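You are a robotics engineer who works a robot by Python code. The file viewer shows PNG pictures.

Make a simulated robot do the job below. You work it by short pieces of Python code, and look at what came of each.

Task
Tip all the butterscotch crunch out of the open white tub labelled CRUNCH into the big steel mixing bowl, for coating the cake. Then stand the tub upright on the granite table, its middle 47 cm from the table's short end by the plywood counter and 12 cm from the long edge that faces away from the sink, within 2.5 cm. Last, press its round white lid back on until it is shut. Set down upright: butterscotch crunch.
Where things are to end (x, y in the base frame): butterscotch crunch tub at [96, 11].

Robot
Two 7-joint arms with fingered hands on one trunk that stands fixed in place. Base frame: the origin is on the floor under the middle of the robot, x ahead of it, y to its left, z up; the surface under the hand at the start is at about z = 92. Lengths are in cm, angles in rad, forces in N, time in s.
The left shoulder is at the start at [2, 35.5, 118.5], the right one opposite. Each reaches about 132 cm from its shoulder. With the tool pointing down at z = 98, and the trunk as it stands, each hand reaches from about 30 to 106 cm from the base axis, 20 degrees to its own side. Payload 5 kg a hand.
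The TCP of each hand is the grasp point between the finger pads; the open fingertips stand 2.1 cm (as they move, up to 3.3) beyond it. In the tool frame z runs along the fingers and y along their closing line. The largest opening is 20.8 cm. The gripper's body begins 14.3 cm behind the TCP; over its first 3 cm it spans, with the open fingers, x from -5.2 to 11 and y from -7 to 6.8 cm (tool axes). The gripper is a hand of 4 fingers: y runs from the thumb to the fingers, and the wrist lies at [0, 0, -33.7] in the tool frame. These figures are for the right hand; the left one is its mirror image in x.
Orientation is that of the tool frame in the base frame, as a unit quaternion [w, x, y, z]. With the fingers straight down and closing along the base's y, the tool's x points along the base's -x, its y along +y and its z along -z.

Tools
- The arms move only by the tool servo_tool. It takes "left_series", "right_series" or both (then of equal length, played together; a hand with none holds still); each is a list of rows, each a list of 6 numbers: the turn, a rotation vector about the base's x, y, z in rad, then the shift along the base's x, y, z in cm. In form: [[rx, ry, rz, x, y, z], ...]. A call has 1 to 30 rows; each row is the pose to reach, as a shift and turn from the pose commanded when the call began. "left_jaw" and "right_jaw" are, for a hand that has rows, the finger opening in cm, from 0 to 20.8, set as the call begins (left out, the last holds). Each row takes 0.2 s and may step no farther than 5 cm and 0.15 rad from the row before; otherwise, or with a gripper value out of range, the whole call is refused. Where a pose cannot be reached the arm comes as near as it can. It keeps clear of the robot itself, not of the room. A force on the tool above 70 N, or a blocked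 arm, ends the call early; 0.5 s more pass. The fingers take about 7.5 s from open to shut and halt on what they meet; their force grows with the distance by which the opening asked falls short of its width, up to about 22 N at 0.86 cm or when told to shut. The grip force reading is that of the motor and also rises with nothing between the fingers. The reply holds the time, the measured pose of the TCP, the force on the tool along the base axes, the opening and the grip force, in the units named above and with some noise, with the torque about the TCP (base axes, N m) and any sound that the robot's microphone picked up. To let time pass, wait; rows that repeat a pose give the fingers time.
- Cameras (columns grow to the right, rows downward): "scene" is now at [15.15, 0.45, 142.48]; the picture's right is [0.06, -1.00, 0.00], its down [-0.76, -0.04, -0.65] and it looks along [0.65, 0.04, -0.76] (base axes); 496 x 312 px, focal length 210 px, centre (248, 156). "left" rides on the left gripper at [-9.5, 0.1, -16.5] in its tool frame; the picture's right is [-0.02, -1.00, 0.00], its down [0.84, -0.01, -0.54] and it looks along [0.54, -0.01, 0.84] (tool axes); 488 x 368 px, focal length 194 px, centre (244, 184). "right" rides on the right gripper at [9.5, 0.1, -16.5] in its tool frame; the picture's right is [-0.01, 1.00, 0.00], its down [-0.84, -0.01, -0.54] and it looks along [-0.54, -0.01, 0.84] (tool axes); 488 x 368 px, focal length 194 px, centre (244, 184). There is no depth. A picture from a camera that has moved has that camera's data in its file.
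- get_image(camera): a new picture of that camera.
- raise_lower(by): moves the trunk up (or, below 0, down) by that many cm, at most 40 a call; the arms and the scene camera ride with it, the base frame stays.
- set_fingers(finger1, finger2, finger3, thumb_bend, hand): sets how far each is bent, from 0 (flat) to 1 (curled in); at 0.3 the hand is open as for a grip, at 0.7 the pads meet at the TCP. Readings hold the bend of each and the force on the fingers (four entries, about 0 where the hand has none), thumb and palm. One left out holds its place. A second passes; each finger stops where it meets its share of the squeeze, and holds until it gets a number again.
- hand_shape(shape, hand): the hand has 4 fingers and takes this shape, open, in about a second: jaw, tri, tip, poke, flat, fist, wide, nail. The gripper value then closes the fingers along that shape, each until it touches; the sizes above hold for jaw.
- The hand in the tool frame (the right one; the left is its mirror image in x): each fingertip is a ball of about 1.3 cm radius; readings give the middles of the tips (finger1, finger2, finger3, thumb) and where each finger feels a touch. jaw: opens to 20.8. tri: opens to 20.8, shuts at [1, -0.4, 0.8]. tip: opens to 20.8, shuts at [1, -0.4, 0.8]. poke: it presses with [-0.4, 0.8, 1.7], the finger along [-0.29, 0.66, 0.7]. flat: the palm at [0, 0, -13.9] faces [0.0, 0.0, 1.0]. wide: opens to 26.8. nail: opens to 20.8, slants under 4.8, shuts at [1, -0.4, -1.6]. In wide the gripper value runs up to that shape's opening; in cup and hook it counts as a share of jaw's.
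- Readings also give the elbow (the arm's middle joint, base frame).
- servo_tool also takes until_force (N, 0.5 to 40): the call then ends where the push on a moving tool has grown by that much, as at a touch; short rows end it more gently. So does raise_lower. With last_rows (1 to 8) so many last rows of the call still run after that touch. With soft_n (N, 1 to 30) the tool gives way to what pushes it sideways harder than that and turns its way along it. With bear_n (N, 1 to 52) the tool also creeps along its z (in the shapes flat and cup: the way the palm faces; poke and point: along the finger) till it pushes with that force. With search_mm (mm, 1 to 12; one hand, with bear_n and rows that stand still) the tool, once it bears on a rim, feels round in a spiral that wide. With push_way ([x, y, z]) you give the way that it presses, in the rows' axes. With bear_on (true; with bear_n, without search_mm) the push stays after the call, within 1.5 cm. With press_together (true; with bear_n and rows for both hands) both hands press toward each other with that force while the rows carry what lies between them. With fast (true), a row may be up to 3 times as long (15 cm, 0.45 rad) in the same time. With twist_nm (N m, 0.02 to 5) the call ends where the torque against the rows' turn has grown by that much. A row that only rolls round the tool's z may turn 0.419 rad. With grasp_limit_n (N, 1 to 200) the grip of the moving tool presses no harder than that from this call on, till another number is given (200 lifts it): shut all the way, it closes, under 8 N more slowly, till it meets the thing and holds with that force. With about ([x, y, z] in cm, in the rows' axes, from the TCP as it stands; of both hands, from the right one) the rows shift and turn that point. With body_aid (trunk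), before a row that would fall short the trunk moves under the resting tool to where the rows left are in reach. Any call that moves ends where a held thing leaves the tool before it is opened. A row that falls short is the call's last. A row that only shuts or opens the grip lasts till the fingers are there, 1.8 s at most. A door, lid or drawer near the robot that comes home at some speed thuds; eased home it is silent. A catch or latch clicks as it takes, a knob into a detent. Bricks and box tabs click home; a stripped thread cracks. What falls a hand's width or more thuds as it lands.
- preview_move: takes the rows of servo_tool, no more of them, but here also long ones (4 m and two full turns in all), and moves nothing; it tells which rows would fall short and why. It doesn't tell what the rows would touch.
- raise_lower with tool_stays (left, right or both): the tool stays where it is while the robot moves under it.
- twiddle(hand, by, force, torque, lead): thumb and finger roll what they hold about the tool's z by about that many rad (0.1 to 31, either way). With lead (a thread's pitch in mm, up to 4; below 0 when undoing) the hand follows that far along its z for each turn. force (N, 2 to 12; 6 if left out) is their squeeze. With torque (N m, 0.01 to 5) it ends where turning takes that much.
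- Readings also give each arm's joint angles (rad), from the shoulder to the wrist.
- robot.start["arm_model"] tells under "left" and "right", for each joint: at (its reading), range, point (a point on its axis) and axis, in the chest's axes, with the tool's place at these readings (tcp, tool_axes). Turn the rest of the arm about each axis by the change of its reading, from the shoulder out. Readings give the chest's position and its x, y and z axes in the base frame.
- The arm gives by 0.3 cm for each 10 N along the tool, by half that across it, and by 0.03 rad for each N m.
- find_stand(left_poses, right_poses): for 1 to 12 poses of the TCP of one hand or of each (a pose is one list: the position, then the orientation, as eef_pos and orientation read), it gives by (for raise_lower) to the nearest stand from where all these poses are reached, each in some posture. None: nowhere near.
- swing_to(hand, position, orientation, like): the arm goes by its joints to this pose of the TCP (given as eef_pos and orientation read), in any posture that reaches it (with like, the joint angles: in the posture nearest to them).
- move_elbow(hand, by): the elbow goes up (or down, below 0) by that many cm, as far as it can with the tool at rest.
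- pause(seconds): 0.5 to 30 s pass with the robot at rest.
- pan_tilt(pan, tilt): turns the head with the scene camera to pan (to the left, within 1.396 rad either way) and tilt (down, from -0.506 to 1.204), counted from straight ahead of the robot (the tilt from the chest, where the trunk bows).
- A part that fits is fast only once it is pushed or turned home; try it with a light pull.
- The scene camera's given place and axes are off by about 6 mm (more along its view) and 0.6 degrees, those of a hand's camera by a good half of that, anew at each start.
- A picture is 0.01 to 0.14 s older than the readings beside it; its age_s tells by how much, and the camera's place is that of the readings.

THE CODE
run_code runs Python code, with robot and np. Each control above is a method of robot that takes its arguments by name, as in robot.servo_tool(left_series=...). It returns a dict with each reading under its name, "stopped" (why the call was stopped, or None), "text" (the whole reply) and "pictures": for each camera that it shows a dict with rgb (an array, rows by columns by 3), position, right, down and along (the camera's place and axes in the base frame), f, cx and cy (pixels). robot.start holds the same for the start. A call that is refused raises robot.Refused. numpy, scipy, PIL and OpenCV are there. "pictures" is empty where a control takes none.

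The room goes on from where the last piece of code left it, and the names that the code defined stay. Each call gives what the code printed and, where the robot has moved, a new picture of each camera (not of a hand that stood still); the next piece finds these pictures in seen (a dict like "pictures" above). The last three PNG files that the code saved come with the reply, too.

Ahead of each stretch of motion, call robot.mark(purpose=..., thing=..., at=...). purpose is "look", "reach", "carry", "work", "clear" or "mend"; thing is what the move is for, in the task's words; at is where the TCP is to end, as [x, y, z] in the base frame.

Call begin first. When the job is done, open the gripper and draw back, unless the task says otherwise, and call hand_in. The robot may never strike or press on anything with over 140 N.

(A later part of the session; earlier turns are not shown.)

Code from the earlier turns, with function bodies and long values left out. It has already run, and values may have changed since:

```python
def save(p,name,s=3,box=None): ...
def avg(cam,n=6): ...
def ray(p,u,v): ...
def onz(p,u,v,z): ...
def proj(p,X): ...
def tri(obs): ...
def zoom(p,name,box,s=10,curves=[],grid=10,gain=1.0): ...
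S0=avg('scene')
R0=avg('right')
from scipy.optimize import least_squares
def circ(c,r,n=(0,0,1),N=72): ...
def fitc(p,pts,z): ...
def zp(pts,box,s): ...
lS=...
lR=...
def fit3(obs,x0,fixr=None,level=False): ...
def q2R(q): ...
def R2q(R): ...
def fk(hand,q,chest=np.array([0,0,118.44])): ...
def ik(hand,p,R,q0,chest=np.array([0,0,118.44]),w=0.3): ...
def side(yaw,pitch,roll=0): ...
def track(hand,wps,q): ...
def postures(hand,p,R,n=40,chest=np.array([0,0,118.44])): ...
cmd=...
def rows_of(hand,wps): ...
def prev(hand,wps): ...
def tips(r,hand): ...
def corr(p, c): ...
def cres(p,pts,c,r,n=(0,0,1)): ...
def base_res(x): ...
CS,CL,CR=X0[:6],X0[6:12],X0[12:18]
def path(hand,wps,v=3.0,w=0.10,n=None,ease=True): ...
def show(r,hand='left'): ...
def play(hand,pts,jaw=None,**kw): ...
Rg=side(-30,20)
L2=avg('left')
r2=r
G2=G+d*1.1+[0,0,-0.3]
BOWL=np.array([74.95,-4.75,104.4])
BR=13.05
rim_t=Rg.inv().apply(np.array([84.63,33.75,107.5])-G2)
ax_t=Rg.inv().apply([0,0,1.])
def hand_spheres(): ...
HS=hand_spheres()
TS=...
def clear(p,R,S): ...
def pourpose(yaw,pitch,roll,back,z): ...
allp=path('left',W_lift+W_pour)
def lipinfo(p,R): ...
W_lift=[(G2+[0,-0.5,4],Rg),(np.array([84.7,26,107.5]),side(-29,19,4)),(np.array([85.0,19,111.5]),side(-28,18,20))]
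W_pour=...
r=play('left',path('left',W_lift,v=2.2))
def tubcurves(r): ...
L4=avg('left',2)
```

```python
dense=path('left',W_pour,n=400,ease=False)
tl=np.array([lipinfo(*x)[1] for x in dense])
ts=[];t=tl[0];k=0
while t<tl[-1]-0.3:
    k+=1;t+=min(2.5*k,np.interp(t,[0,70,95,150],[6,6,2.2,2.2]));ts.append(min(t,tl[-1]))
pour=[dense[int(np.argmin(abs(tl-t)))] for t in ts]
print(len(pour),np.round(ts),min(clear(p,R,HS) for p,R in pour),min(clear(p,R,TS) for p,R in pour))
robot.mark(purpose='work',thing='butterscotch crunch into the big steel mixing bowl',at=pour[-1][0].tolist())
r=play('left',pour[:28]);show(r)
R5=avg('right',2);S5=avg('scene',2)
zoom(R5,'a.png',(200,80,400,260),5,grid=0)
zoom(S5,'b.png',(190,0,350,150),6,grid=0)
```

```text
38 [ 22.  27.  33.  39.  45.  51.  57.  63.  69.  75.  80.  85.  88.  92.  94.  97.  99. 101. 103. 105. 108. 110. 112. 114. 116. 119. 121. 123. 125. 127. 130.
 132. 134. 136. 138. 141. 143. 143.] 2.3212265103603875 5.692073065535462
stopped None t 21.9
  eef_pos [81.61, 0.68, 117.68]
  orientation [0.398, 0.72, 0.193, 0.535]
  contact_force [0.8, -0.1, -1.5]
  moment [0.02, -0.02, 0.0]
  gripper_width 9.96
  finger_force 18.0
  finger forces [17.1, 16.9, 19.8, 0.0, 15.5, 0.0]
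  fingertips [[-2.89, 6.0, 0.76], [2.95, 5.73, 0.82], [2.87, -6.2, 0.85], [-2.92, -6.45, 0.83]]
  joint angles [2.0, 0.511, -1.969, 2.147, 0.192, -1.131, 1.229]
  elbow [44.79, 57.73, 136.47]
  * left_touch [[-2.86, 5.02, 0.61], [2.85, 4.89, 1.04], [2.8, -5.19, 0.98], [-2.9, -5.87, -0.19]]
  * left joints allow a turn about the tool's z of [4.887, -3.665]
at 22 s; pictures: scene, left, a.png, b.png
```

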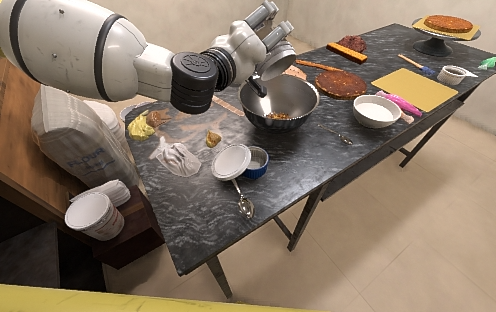

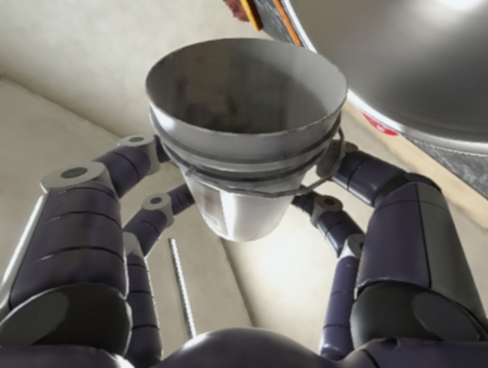

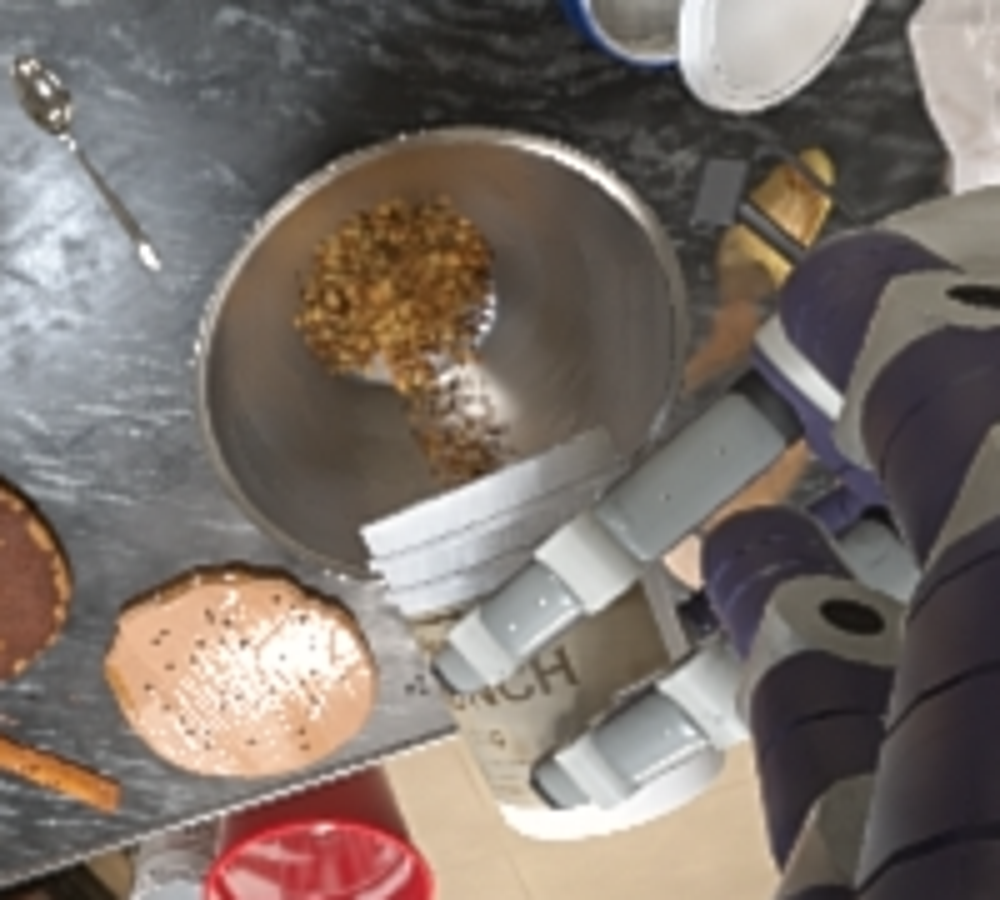

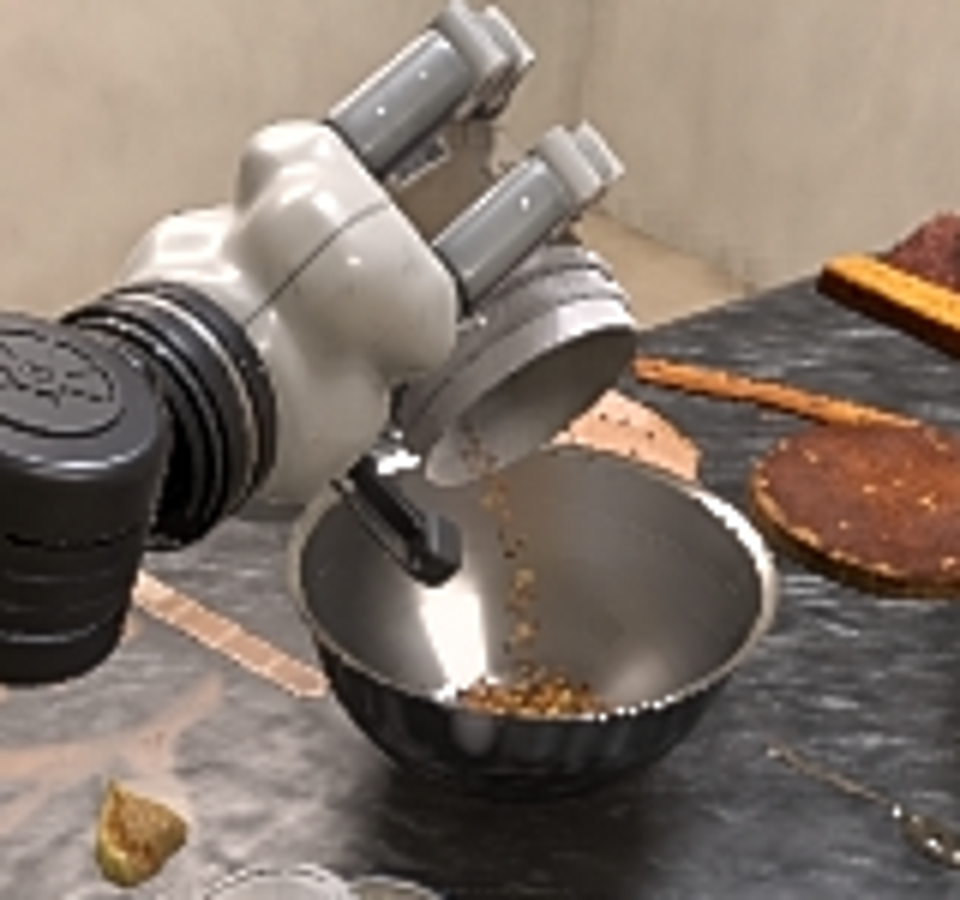

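```python
r=play('left',pour[28:]);show(r)
R5=avg('right',3);S5=avg('scene',3)
zoom(R5,'a.png',(200,80,400,260),5,grid=0)
zoom(S5,'b.png',(190,0,350,150),6,grid=0)
```

```text
stopped None t 25.5
  eef_pos [78.24, -3.28, 118.25]
  orientation [0.288, 0.732, 0.042, 0.617]
  contact_force [-0.1, -0.7, -0.5]
  moment [-0.02, 0.03, 0.01]
  gripper_width 9.96
  finger_force 18.0
  finger forces [17.3, 16.8, 19.5, 0.0, 15.4, 0.0]
  fingertips [[-2.89, 6.0, 0.76], [2.95, 5.73, 0.82], [2.87, -6.2, 0.85], [-2.92, -6.45, 0.83]]
  joint angles [2.115, 0.375, -2.072, 2.176, 0.188, -1.227, 0.993]
  elbow [44.47, 51.15, 142.16]
  * left_touch [[-2.85, 5.01, 0.61], [2.84, 4.92, 1.15], [2.82, -5.21, 0.97], [-2.99, -5.74, -0.23]]
  * left joints allow a turn about the tool's z of [4.712, -4.014]
at 26 s; pictures: scene, left, a.png, b.png
```

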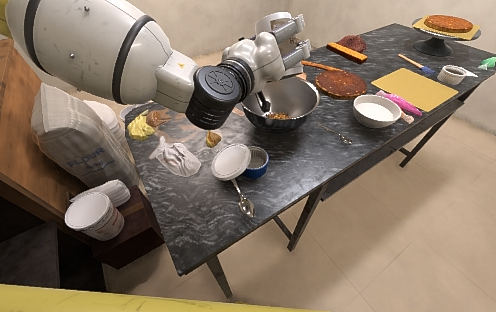

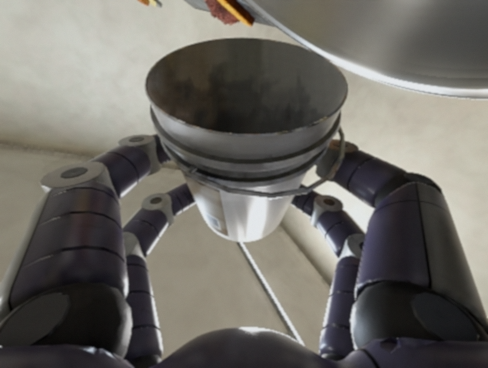

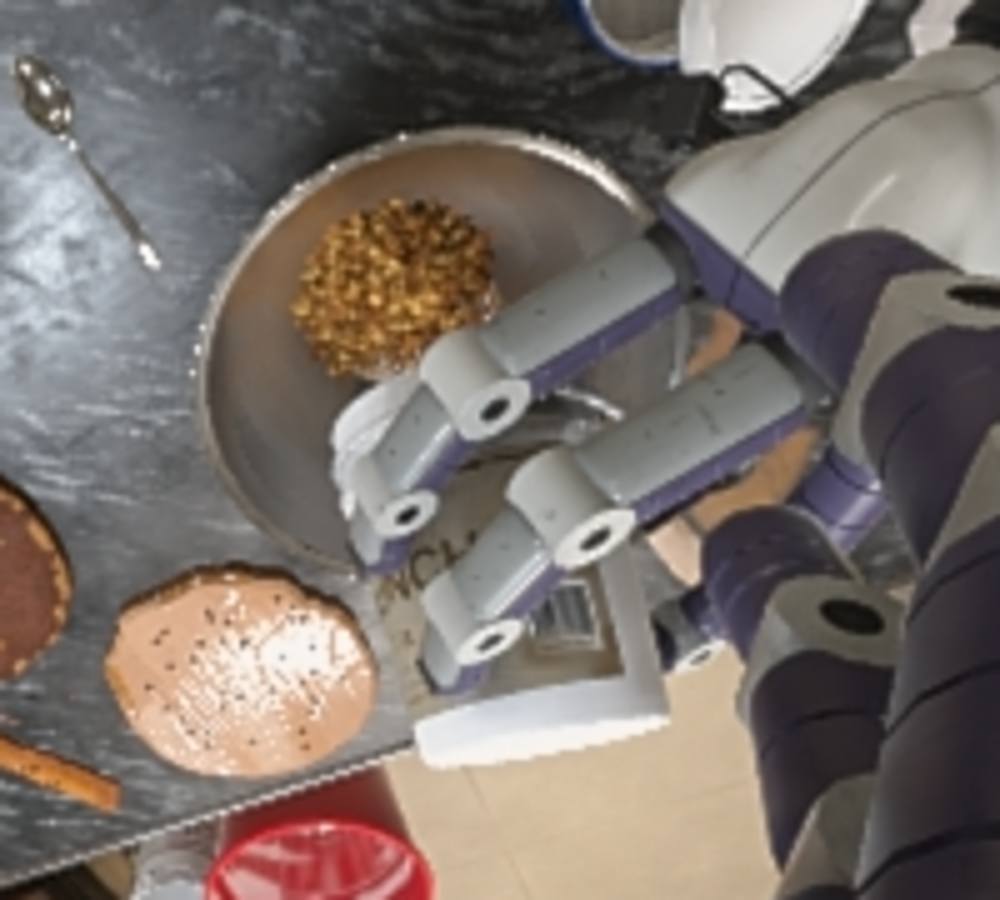

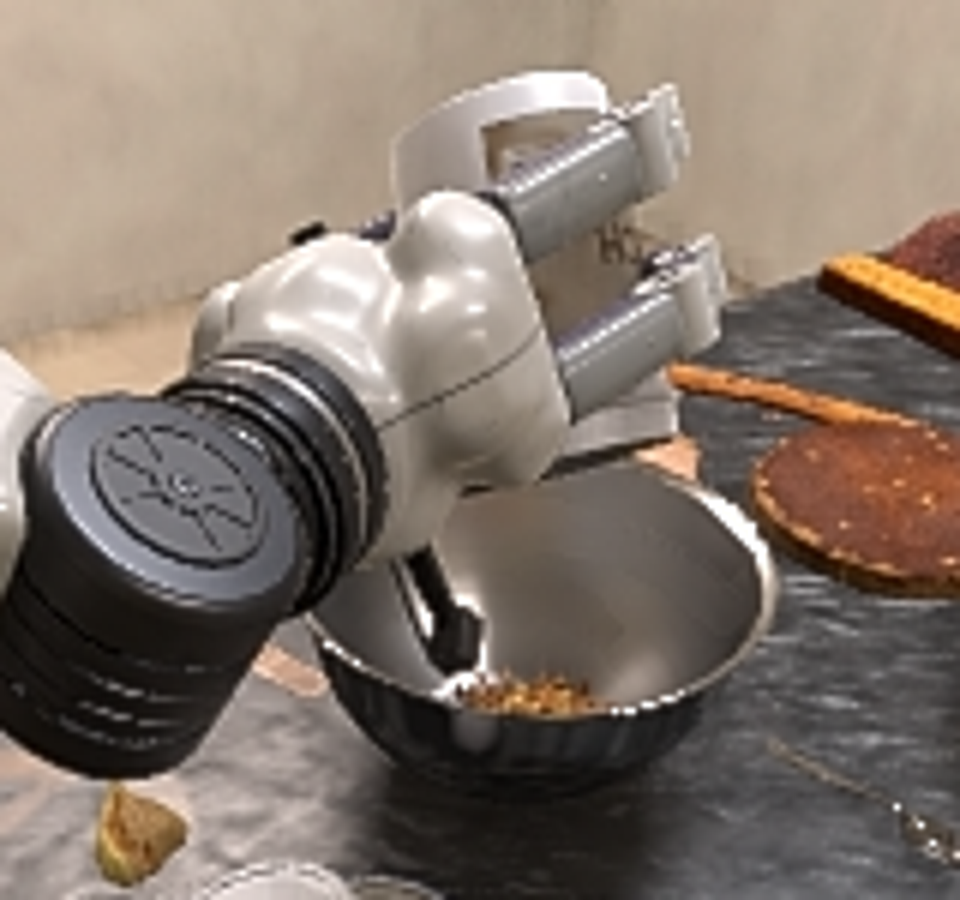

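```python
GOAL=np.array([95.1,11.3])
Rp=side(-42,20)
bot_t=rim_t-ax_t*15.25
Pp=np.r_[GOAL,92.25]-Rp.apply(bot_t)
Rm=side(-34,15,52);Pm=np.array([85,2,121.])-Rm.apply(rim_t)
W_back=[(np.array([84,2,118.3]),side(-26,9,105)),(Pm,Rm)]
W_put=[(Pp+[-0.6,-0.4,10],side(-40,19,10)),(Pp+[0,0,4.5],Rp),(Pp+[0,0,1.0],Rp)]
allp=path('left',W_back+W_put,w=0.12)
print(Pp,Pm,[(round(clear(p,R,HS),1),round(clear(p,R,TS),1)) for p,R in allp])
print(prev('left',W_back+W_put)['text'])
if min(clear(p,R,HS) for p,R in allp)>2:
    robot.mark(purpose='carry',thing='butterscotch crunch tub',at=Pp.tolist())
    r=play('left',path('left',W_back,w=0.125));show(r)
    R5=avg('right',3);S5=avg('scene',3)
    zoom(R5,'a.png',(220,90,400,280),6,grid=0)
```

```text
[95.12 11.56 98.14] [ 90.28   7.   115.11] [(np.float64(3.5), np.float64(8.1)), (np.float64(3.9), np.float64(7.9)), (np.float64(4.7), np.float64(7.7)), (np.float64(4.6), np.float64(7.5)), (np.float64(4.4), np.float64(7.4)), (np.float64(4.3), np.float64(7.3)), (np.float64(4.3), np.float64(7.4)), (np.float64(4.5), np.float64(7.5)), (np.float64(4.7), np.float64(7.6)), (np.float64(4.8), np.float64(7.7)), (np.float64(4.3), np.float64(7.8)), (np.float64(3.8), np.float64(7.5)), (np.float64(3.4), np.float64(7.1)), (np.float64(3.0), np.float64(6.9)), (np.float64(2.7), np.float64(6.7)), (np.float64(2.5), np.float64(6.6)), (np.float64(2.5), np.float64(6.6)), (np.float64(2.4), np.float64(6.7)), (np.float64(2.5), np.float64(6.8)), (np.float64(2.5), np.float64(6.9)), (np.float64(2.4), np.float64(7.0)), (np.float64(2.2), np.float64(7.1)), (np.float64(1.9), np.float64(7.2)), (np.float64(2.6), np.float64(6.0)), (np.float64(1.8), np.float64(5.5)), (np.float64(1.7), np.float64(5.5))]
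every row is in reach
left fingertips at the last pose, as now bent (base frame): [[100.4, 14.9, 101.6], [98.8, 16.0, 96.2], [90.8, 7.1, 96.2], [92.1, 5.6, 101.6]]
at 26 s; pictures: scene
```

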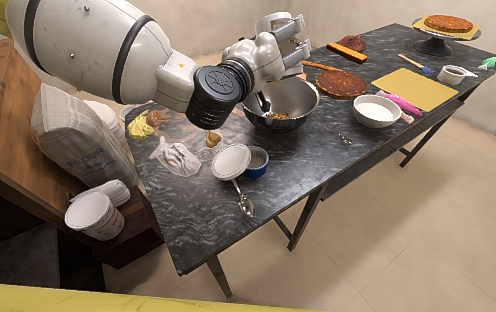

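```python
def intool(p,rr,u,v,x):
    o,dd=ray(corr(p,CL),u,v);R=q2R(rr['left_orientation']).inv()
    o=R.apply(o-np.array(rr['left_eef_pos']));dd=R.apply(dd);return o+dd*(x-o[0])/dd[0]
for nm,uv,x in [('dist hold',(135,140),-4.4),('mid hold',(63,175),-4.7),('low dist hold',(155,202),1.4),('low dist hold R',(329,202),1.4),('thumb dist hold',(343,145),-4.4),('dist 15',(104,141),-4.4),('mid 15',(49,178),-4.7),('mid 15 outer',(12,188),-4.7),('mid hold outer',(40,184),-4.7),('low R 15',(353,206),1.4),('thumb 15',(368,145),-4.4)]:
    print(nm,intool(L2,r2,*uv,x))
def hand_spheres(w=10):
    S=[];e=(w-10)/2
    for sx in (-2.9,2.9):
        for sy in (-1,1):
            K=np.array([[sx,5*sy,-14],[sx,(9.2+.25*e)*sy,-6.5],[sx,(8.3+.8*e)*sy,-2],[sx,(6.3+e)*sy,.8]])
            for a,b,rr in zip(K[:-1],K[1:],[2.1,1.8,1.4]):
                for s in np.linspace(0,1,4): S.append([*(a+(b-a)*s),rr])
            for z in (-15,-18,-21): S.append([sx,4.6*sy,z,3.0])
    for z in range(-22,-40,-3): S.append([0,0,z,6.5])
    S.append([-10,0,-17.5,3.5])
    return np.array(S)
for goal in ([95.1,11.3],[95.5,11.8]):
  for yaw in [-42,-50,-58,-66,-74]:
    R=side(yaw,20);p=np.r_[goal,92.25]-R.apply(bot_t)
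    q,e=ik('left',p,R,np.array([1.5,.75,-1.6,1.6,1.5,-.3,1.6]))
    print(goal,yaw,[round(min(clear(p+[0,0,h],R,hand_spheres(w)) for h in range(0,12)),1) for w in (10,15)],q,fk('left',q)[2][3])
```

```text
dist hold [-4.4   7.73 -3.17]
mid hold [-4.7   8.44 -8.76]
low dist hold [ 1.4   7.69 -3.04]
low dist hold R [ 1.4  -8.01 -2.84]
thumb dist hold [-4.4  -7.22 -3.71]
dist 15 [-4.4   9.8  -3.44]
mid 15 [-4.7   8.87 -9.05]
mid 15 outer [-4.7   9.73 -9.89]
mid hold outer [-4.7   8.83 -9.56]
low R 15 [ 1.4  -9.94 -3.38]
thumb 15 [-4.4  -9.04 -3.66]
[95.1, 11.3] -42 [np.float64(1.3), np.float64(0.5)] [ 1.29  0.76 -1.35  1.7   0.95 -0.44  2.02] [ 40.14  67.92 108.11]
[95.1, 11.3] -50 [np.float64(2.2), np.float64(0.8)] [ 1.45  0.77 -1.57  1.61  1.58 -0.27  1.46] [ 40.86  68.37 113.78]
[95.1, 11.3] -58 [np.float64(3.1), np.float64(1.2)] [ 1.26  0.73 -1.27  1.5   1.91 -0.51  0.95] [ 40.79  66.79 107.1 ]
[95.1, 11.3] -66 [np.float64(3.6), np.float64(1.8)] [ 1.2   0.66 -1.12  1.36  2.07 -0.72  0.68] [ 41.9   64.25 104.53]
[95.1, 11.3] -74 [np.float64(4.3), np.float64(2.7)] [ 1.2   0.59 -1.06  1.2   2.16 -0.93  0.49] [ 43.78  61.15 104.01]
[95.5, 11.8] -42 [np.float64(2.0), np.float64(1.2)] [ 1.3   0.76 -1.36  1.69  0.97 -0.42  2.  ] [ 40.12  68.06 108.51]
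[95.5, 11.8] -50 [np.float64(2.9), np.float64(1.5)] [ 1.44  0.77 -1.55  1.6   1.62 -0.28  1.41] [ 40.77  68.41 113.3 ]
[95.5, 11.8] -58 [np.float64(3.7), np.float64(1.8)] [ 1.25  0.73 -1.25  1.48  1.92 -0.52  0.93] [ 40.78  66.73 106.89]
[95.5, 11.8] -66 [np.float64(4.2), np.float64(2.4)] [ 1.2   0.66 -1.12  1.34  2.07 -0.73  0.67] [ 41.96  64.15 104.49]
[95.5, 11.8] -74 [np.float64(4.9), np.float64(3.3)] [ 1.2   0.59 -1.05  1.18  2.17 -0.94  0.48] [ 43.89  61.01 104.07]
at 26 s; pictures: none, as the robot has not moved
```

```python
def hand_spheres(w=10):
    S=[];e=(w-10)/2
    for sx in (-2.9,2.9):
        for sy in (-1,1):
            K=np.array([[sx,6*sy,-14],[sx,(8.5+.2*e)*sy,-8.6],[sx,(7.9+.75*e)*sy,-3],[sx,(6.3+e)*sy,.8]])
            for a,b,rr in zip(K[:-1],K[1:],[2.2,1.9,1.5]):
                for s in np.linspace(0,1,4): S.append([*(a+(b-a)*s),rr])
            for z in (-15,-18,-21): S.append([sx,4.6*sy,z,3.0])
    for z in range(-22,-40,-3): S.append([0,0,z,6.5])
    S.append([-10,0,-17.5,3.5])
    return np.array(S)
HS=hand_spheres()
GOAL=np.array([95.2,11.5])
Rp=side(-56,20);Pp=np.r_[GOAL,92.25]-Rp.apply(bot_t)
Rm=side(-36,15,52);Pm=np.array([85,2,121.5])-Rm.apply(rim_t)
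W_back=[(np.array([84,2,118.3]),side(-27,9,105)),(Pm,Rm)]
W_put=[(Pp+[-0.4,-0.3,10.5],side(-51,19,10)),(Pp+[0,0,4.5],Rp),(Pp+[0,0,0.9],Rp)]
allp=path('left',W_back+W_put,w=0.12)
print(min(clear(p,R,HS) for p,R in allp),clear(Pp,Rp,hand_spheres(14)))
print(prev('left',W_back+W_put)['text'])
robot.mark(purpose='carry',thing='butterscotch crunch tub',at=Pp.tolist())
r=play('left',path('left',W_back,w=0.125));show(r)
R5=avg('right',3);S5=avg('scene',3)
zoom(R5,'a.png',(220,90,400,280),6,grid=0)
```

```text
3.221063843000929 2.9369505009209065
every row is in reach
left fingertips at the last pose, as now bent (base frame): [[101.2, 13.7, 101.5], [100.0, 15.2, 96.1], [90.0, 8.5, 96.1], [90.9, 6.7, 101.5]]
stopped None t 29.3
  eef_pos [90.37, 6.76, 115.66]
  orientation [0.602, 0.552, 0.571, 0.084]
  contact_force [-0.3, -1.0, -0.3]
  moment [0.01, 0.03, 0.02]
  gripper_width 9.95
  finger_force 17.4
  finger forces [17.2, 16.8, 19.7, 0.1, 15.4, 0.0]
  fingertips [[-2.89, 6.0, 0.76], [2.95, 5.73, 0.82], [2.87, -6.2, 0.85], [-2.92, -6.45, 0.83]]
  joint angles [1.731, 0.745, -1.651, 1.904, 0.595, -0.578, 1.831]
  elbow [41.35, 67.24, 124.6]
  * left_touch [[-2.93, 4.95, 0.61], [2.76, 4.91, 1.08], [2.78, -5.2, 0.95], [-2.88, -5.86, -0.25]]
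  * left joints allow a turn about the tool's z of [6.283, -2.618]
at 29 s; pictures: scene, left, a.png
```

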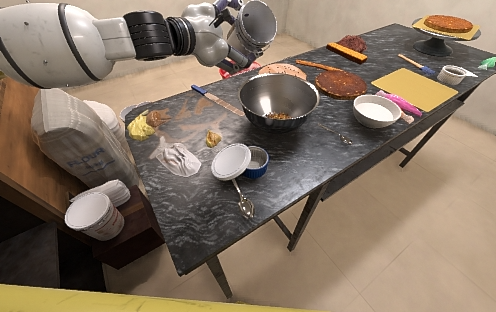

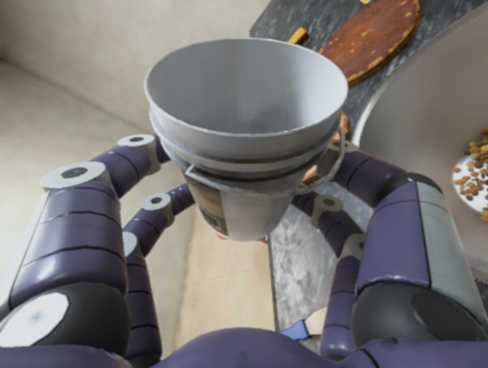

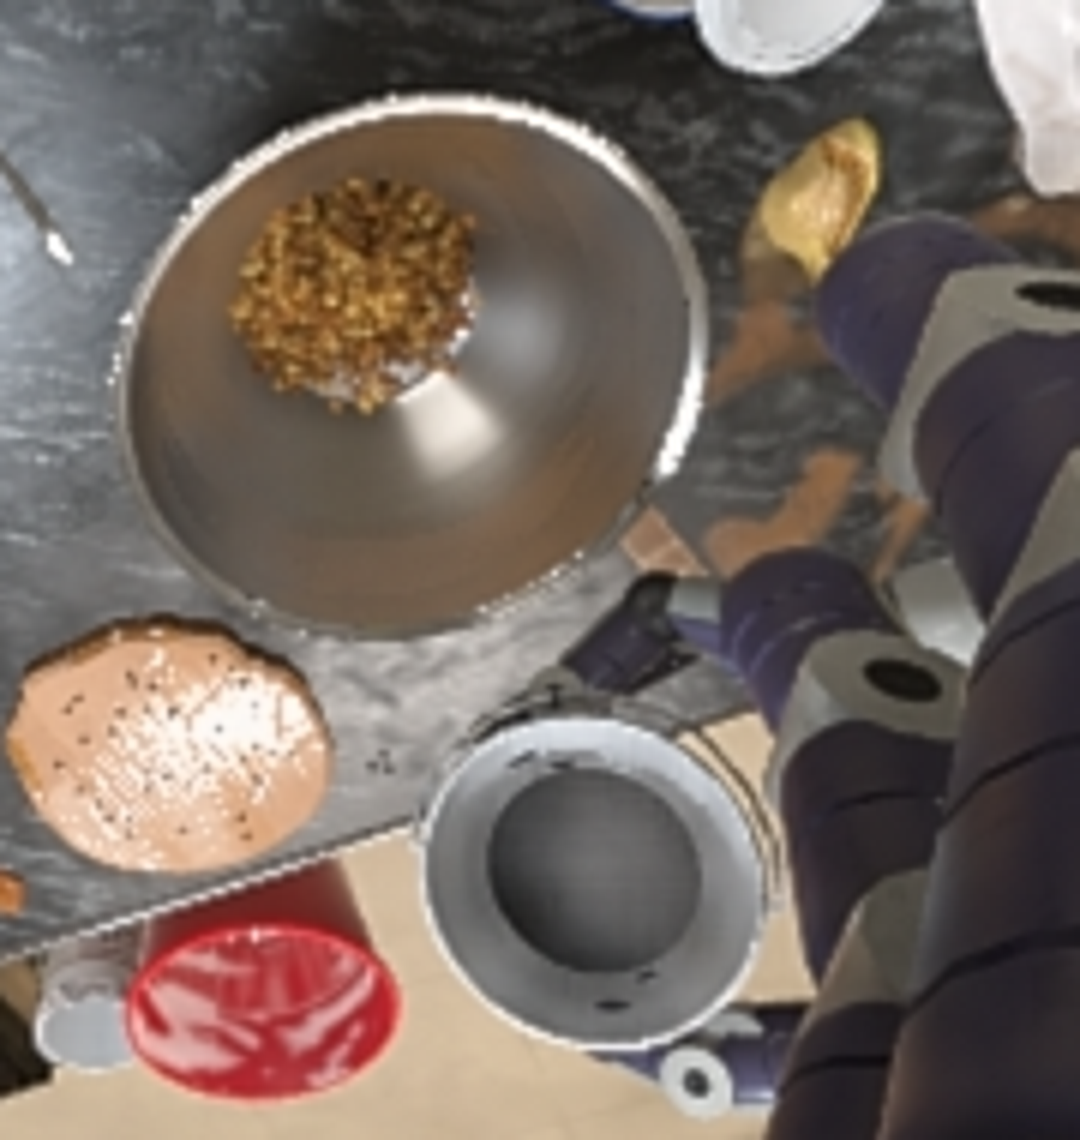

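```python
r=play('left',path('left',W_put,v=2.2,w=0.10));show(r)
if not r['stopped']:
    r=play('left',path('left',[(Pp+[0,0,-0.6],Rp)],n=6,ease=False),until_force=3);show(r)
L6=avg('left',3);S6=avg('scene',3);R6=avg('right',3)
cv=tubcurves(r)
zoom(corr(S6,CS),'a.png',(170,20,300,130),8,curves=cv)
zoom(corr(R6,CR),'b.png',(260,160,380,260),8,curves=cv)
```

```text
stopped None t 32.5
  eef_pos [95.3, 11.7, 99.01]
  orientation [0.506, 0.386, 0.723, -0.268]
  contact_force [-0.4, 0.1, -0.3]
  moment [-0.01, 0.0, -0.02]
  gripper_width 9.95
  finger_force 17.8
  finger forces [17.4, 16.9, 19.7, 0.0, 15.4, 0.1]
  fingertips [[-2.89, 6.0, 0.76], [2.95, 5.73, 0.82], [2.87, -6.2, 0.85], [-2.92, -6.45, 0.83]]
  joint angles [1.449, 0.759, -1.536, 1.527, 2.068, -0.361, 0.941]
  elbow [41.15, 68.1, 113.17]
  * left_touch [[-2.94, 5.06, 0.54], [2.85, 4.85, 1.07], [2.79, -5.19, 0.97], [-2.92, -5.82, -0.22]]
  * left joints allow a turn about the tool's z of [4.014, -2.618]
stopped stopped in row 6 (left hand): the force on the tool changed by as much as was asked; the commanded pose now lies on the row's line, as far along as the tool got t 34.2
  eef_pos [95.24, 11.72, 98.15]
  orientation [0.505, 0.387, 0.724, -0.268]
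  contact_force [0.0, -0.5, 1.4]
  moment [0.03, 0.04, -0.02]
  gripper_width 9.95
  finger_force 18.0
  finger forces [17.5, 17.0, 19.7, 0.1, 15.4, 0.0]
  fingertips [[-2.89, 6.0, 0.76], [2.95, 5.73, 0.82], [2.87, -6.2, 0.85], [-3.0, -6.51, 0.78]]
  joint angles [1.436, 0.759, -1.531, 1.525, 2.063, -0.36, 0.937]
  elbow [41.2, 67.99, 113.01]
  * left_touch [[-2.82, 4.96, 0.6], [2.77, 4.9, 1.1], [2.85, -5.2, 0.97], [-2.88, -5.82, -0.3]]
  * left joints allow a turn about the tool's z of [4.014, -2.618]
  * stopped in row 6 (left hand) the force on the tool changed by as much as was asked; the commanded pose now lies on the row's line, as far along as the tool got
at 34 s; pictures: scene, left, a.png, b.png
```

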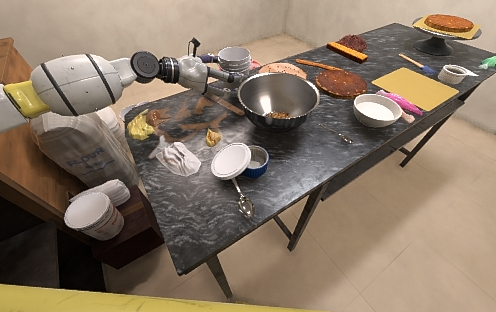

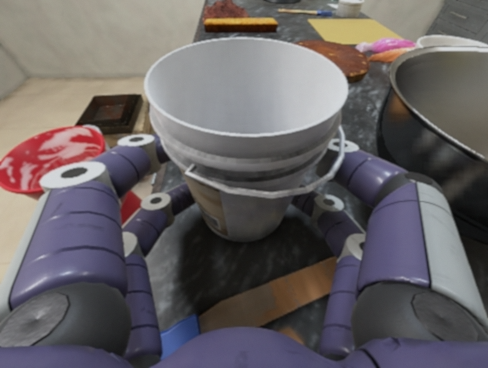

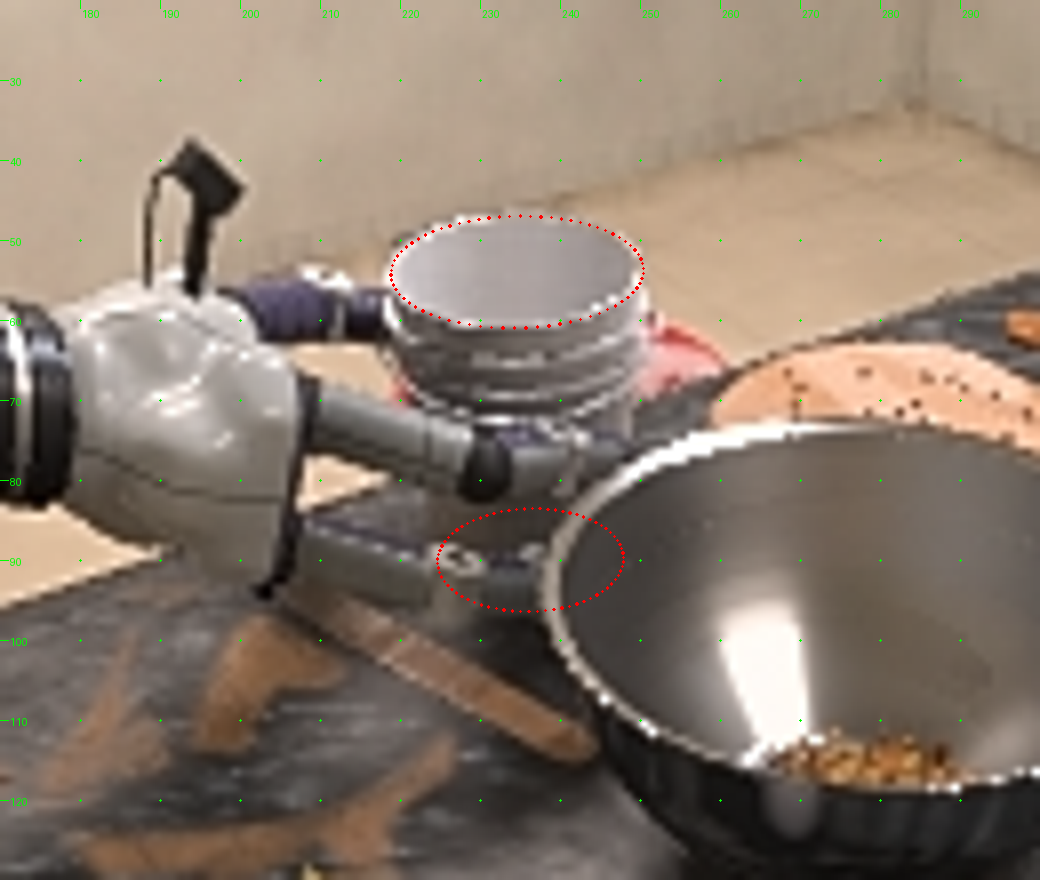

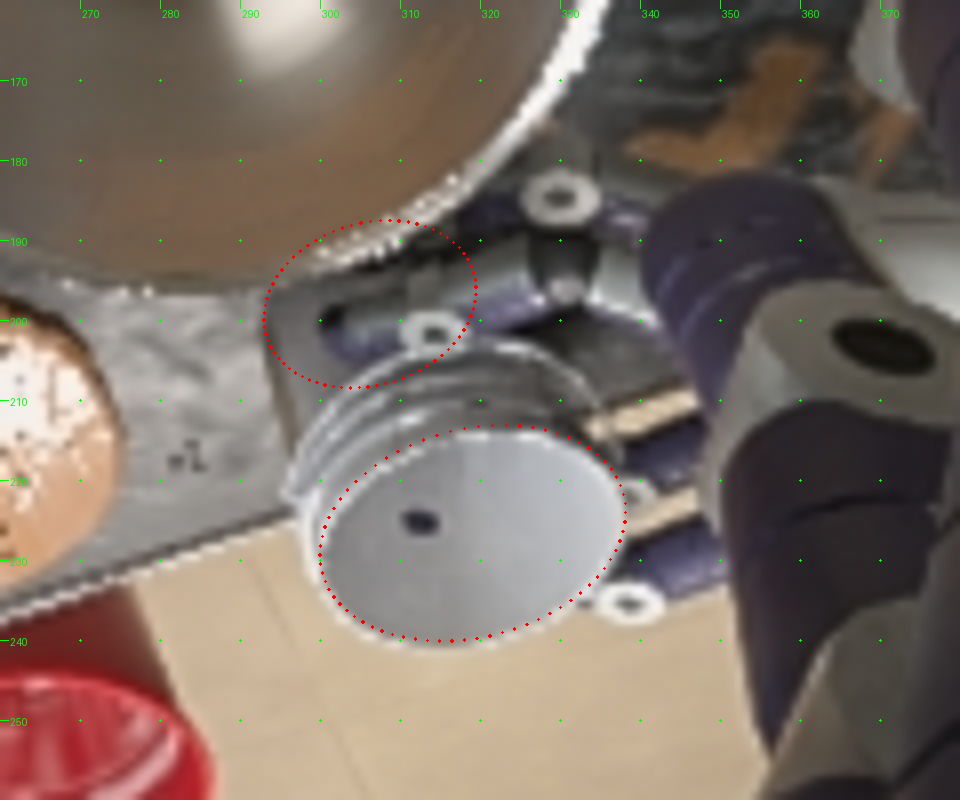

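```python
cmd['left']=(np.r_[Pp[:2],98.12],Rp)
def fitlid(obs,x0):
    def f(q): return np.concatenate([cres(p,pts,q[:3],q[3],[q[4],q[5],1]) for p,pts in obs])
    s=least_squares(f,x0);n=np.array([s.x[4],s.x[5],1]);return s.x[:3],s.x[3],n/np.linalg.norm(n),np.std(s.fun)
lc,lr,ln,e=fitlid([(corr(S0,CS),lS),(corr(R0,CR),lR)],[53,8,97,6.2,0.01,0.4]);print(lc,lr,ln,e)
ramS=zp([(650,236),(720,230),(790,250),(845,300),(866,365),(845,435),(790,472),(700,490),(630,480)],(190,125),11)
ramR=zp([(520,545),(440,515),(350,540),(270,610),(220,700),(213,800),(255,890),(340,930),(400,922)],(295,0),10)
s=least_squares(lambda q:np.r_[cres(corr(S0,CS),ramS,q[:3],q[3]),cres(corr(R0,CR),ramR,q[:3],q[3])],[53,2,97,4.5]);print('ramekin',s.x);RAM=s.x
print('spoon',[onz(corr(S0,CS),190+u/11,125+v/11,93) for u,v in [(470,600),(530,710),(580,830),(660,1020)]])
print(tri([(corr(S0,CS),190+530/11,125+710/11),(corr(R0,CR),295+64,34)]))
zoom(corr(S6,CS),'a.png',(200,135,280,195),14,curves=[circ(lc,lr,ln),circ(lc-ln*1.5,lr,ln)])
zoom(corr(R6,CR),'b.png',(305,35,390,110),14,curves=[circ(lc,lr,ln),circ(lc-ln*1.5,lr,ln)])
```

```text
[53.66  8.66 95.59] 6.439088838050391 [0.03 0.37 0.93] 0.3391852206143987
ramekin [54.22  2.08 96.64  4.44]
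spoon [array([48.6 ,  7.62, 93.  ]), array([45.42,  5.74, 93.  ]), array([42.18,  4.21, 93.  ]), array([37.52,  2.  , 93.  ])]
(array([45.32,  5.74, 93.19]), [np.float64(0.022245939119039403), np.float64(0.022245939119038768)])
at 34 s; pictures: a.png, b.png
```

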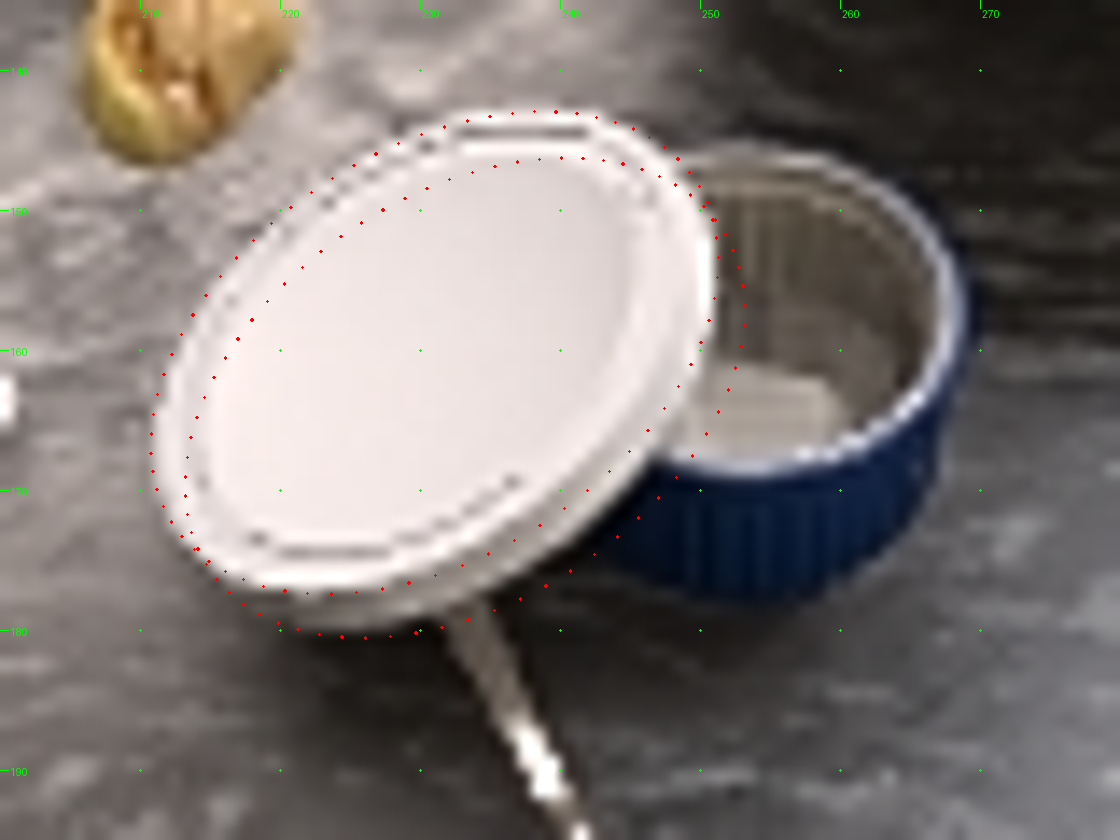

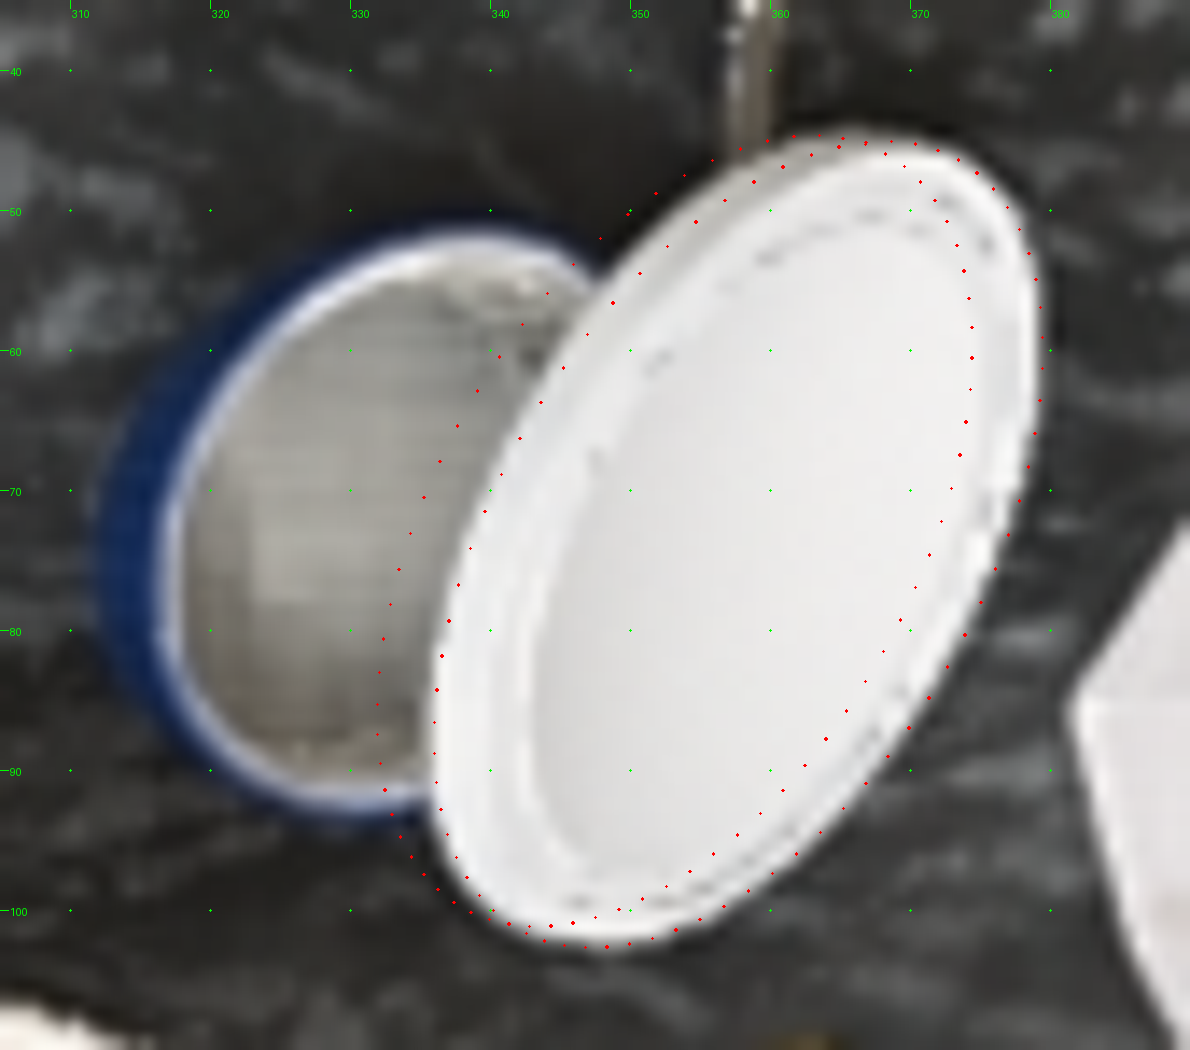

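```python
zt_=Rp.apply([0,0,1]);P0=cmd['left'][0]
Rl=side(-90,70);Ppre=lc+ln*11
W_go=[(P0-zt_*6+[0,0,0.3],Rp),(P0-zt_*12+[0,0,2],side(-57,23)),(np.array([73,24,110.]),side(-72,48)),(Ppre,Rl)]
TUB2=(np.array(r['left_eef_pos'])+q2R(r['left_orientation']).apply(rim_t));print(TUB2)
def tubclear(p,R,S):
    W=p+R.apply(S[:,:3]);dr=np.linalg.norm(W[:,:2]-TUB2[:2],axis=1)-np.interp(W[:,2],[92,101,102.5,105,107.5],[5,5.5,7,6.5,6])
    return np.min(np.hypot(np.maximum(dr,0),np.maximum(W[:,2]-107.5,0))-S[:,3])
H16=hand_spheres(16)
print([(float(round(clear(p,R,H16),1)),float(round(tubclear(p,R,H16),1))) for p,R in path('left',W_go)])
print(prev('left',W_go+[(lc+ln*.2,Rl)])['text'])
q=track('left',[cmd['left']]+W_go+[(lc+ln*.2,Rl)],np.array(r['left_joint angles']))
for yw,pt_ in [(-15,86),(-195,94)]:
    WW=[(lc+[0,0,0.2],Rl),([60,14,106],side((-90*3+yw)/4,75)),([80,13,110],side((-90+yw*3)/4,pt_)),([95.2,11.6,111-5.7],side(yw,pt_)),([95.2,11.6,108-5.7],side(yw,pt_))]
    print(yw);track('left',WW,q)
    print(prev('left',W_go+WW)['text'])
```

```text
[ 95.16  11.42 107.5 ]
[(2.4, 1.7), (2.7, 1.5), (3.5, 1.4), (4.5, 2.8), (5.9, 4.8), (6.6, 6.1), (7.4, 6.4), (8.4, 7.1), (9.6, 8.0), (11.0, 9.3), (12.3, 10.6), (13.3, 12.0), (14.2, 13.3), (13.1, 14.6), (11.3, 16.1), (9.4, 17.8), (7.5, 19.3), (5.7, 21.1), (4.7, 22.4), (4.3, 23.2)]
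every row is in reach
left fingertips at the last pose, as now bent (base frame): [[59.7, 5.7, 96.0], [59.5, 11.2, 94.0], [47.5, 11.2, 94.0], [47.2, 5.6, 96.0]]
[ 92.13  16.42 100.47] [ 1.44  0.87 -1.51  1.62  2.08 -0.39  0.93] 0.0 elbow [ 37.49  72.01 113.95]
[ 88.98  21.1  104.22] [ 1.51  0.96 -1.51  1.68  2.1  -0.5   0.96] 0.0 elbow [ 34.15  75.2  116.71]
[ 73.  24. 110.] [ 1.81  1.   -1.56  1.8   2.08 -1.09  1.08] 0.0 elbow [ 31.67  76.46 125.87]
[ 54.    12.71 105.81] [ 1.96  0.77 -1.62  2.07  2.02 -1.3   1.29] 0.0 elbow [ 38.19  68.48 133.11]
[53.67  8.74 95.77] [ 1.86  0.71 -1.7   2.12  1.85 -1.16  1.37] 0.0 elbow [ 41.58  65.83 129.65]
-15
[ 60  14 106] [ 2.02  0.71 -1.69  1.98  1.95 -1.34  1.58] 0.0 elbow [ 39.28  65.83 135.84]
[ 80  13 110] [ 2.04  0.34 -1.81  1.29  1.99 -1.55  1.89] 0.0 elbow [ 46.42  49.11 139.71]
[ 95.2  11.6 105.3] [ 1.88  0.02 -1.88  0.58  1.97 -1.6   1.84] 0.0 elbow [ 50.97  32.92 132.76]
[ 95.2  11.6 102.3] [ 1.86  0.04 -1.88  0.63  1.96 -1.56  1.86] 0.0 elbow [ 51.32  34.06 131.68]
every row is in reach
left fingertips at the last pose, as now bent (base frame): [[99.6, 16.6, 101.7], [94.0, 17.9, 101.3], [90.9, 6.3, 101.3], [96.5, 4.5, 101.7]]
-195
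[ 60  14 106] [ 1.9   0.65 -1.59  1.81  2.07 -1.51  0.72] 0.0 elbow [ 42.5   63.43 132.29]
[ 80  13 110] [ 1.92  0.33 -1.61  1.28  1.8  -1.7  -0.42] 0.0 elbow [ 48.51  48.61 135.05]
[ 95.2  11.6 105.3] [ 1.81  0.03 -1.63  0.58  1.73 -1.67 -1.28] 0.0 elbow [ 51.65  33.39 130.29]
[ 95.2  11.6 102.3] [ 1.78  0.05 -1.64  0.63  1.72 -1.64 -1.26] 0.0 elbow [ 52.01  34.62 128.88]
every row is in reach
left fingertips at the last pose, as now bent (base frame): [[90.9, 6.5, 101.3], [96.6, 5.2, 101.7], [99.7, 16.8, 101.7], [94.1, 18.6, 101.3]]
at 34 s; pictures: scene
```

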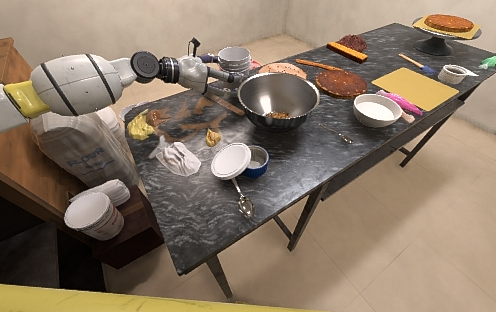

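```python
robot.mark(purpose='clear',thing='butterscotch crunch tub',at=W_go[1][0].tolist())
r=play('left',[cmd['left']],jaw=16.0);show(r)
L7=avg('left',4)
zoom(corr(L7,CL),'a.png',(110,20,390,270),5,curves=[circ(TUB2,5.95),circ(TUB2-[0,0,15.25],5.0)],grid=20)
```

```text
stopped None t 35.7
  eef_pos [95.24, 11.7, 98.14]
  orientation [0.506, 0.386, 0.723, -0.268]
  contact_force [-0.8, -0.5, 0.5]
  moment [0.02, 0.01, -0.01]
  gripper_width 16.06
  finger_force 0.0
  finger forces [0.0, 0.1, 0.0, 0.0, 0.0, 0.0]
  fingertips [[-2.93, 9.3, 0.89], [2.87, 9.24, 0.89], [2.86, -9.29, 0.89], [-3.0, -9.22, 0.84]]
  joint angles [1.435, 0.759, -1.529, 1.525, 2.063, -0.358, 0.934]
  elbow [40.93, 67.91, 112.88]
  * left_mean force [-0.01, 0.12, 0.35]
  * right_mean force [0.06, 0.17, 0.18]
  * left joints allow a turn about the tool's z of [4.014, -2.618]
at 36 s; pictures: scene, left, a.png
```

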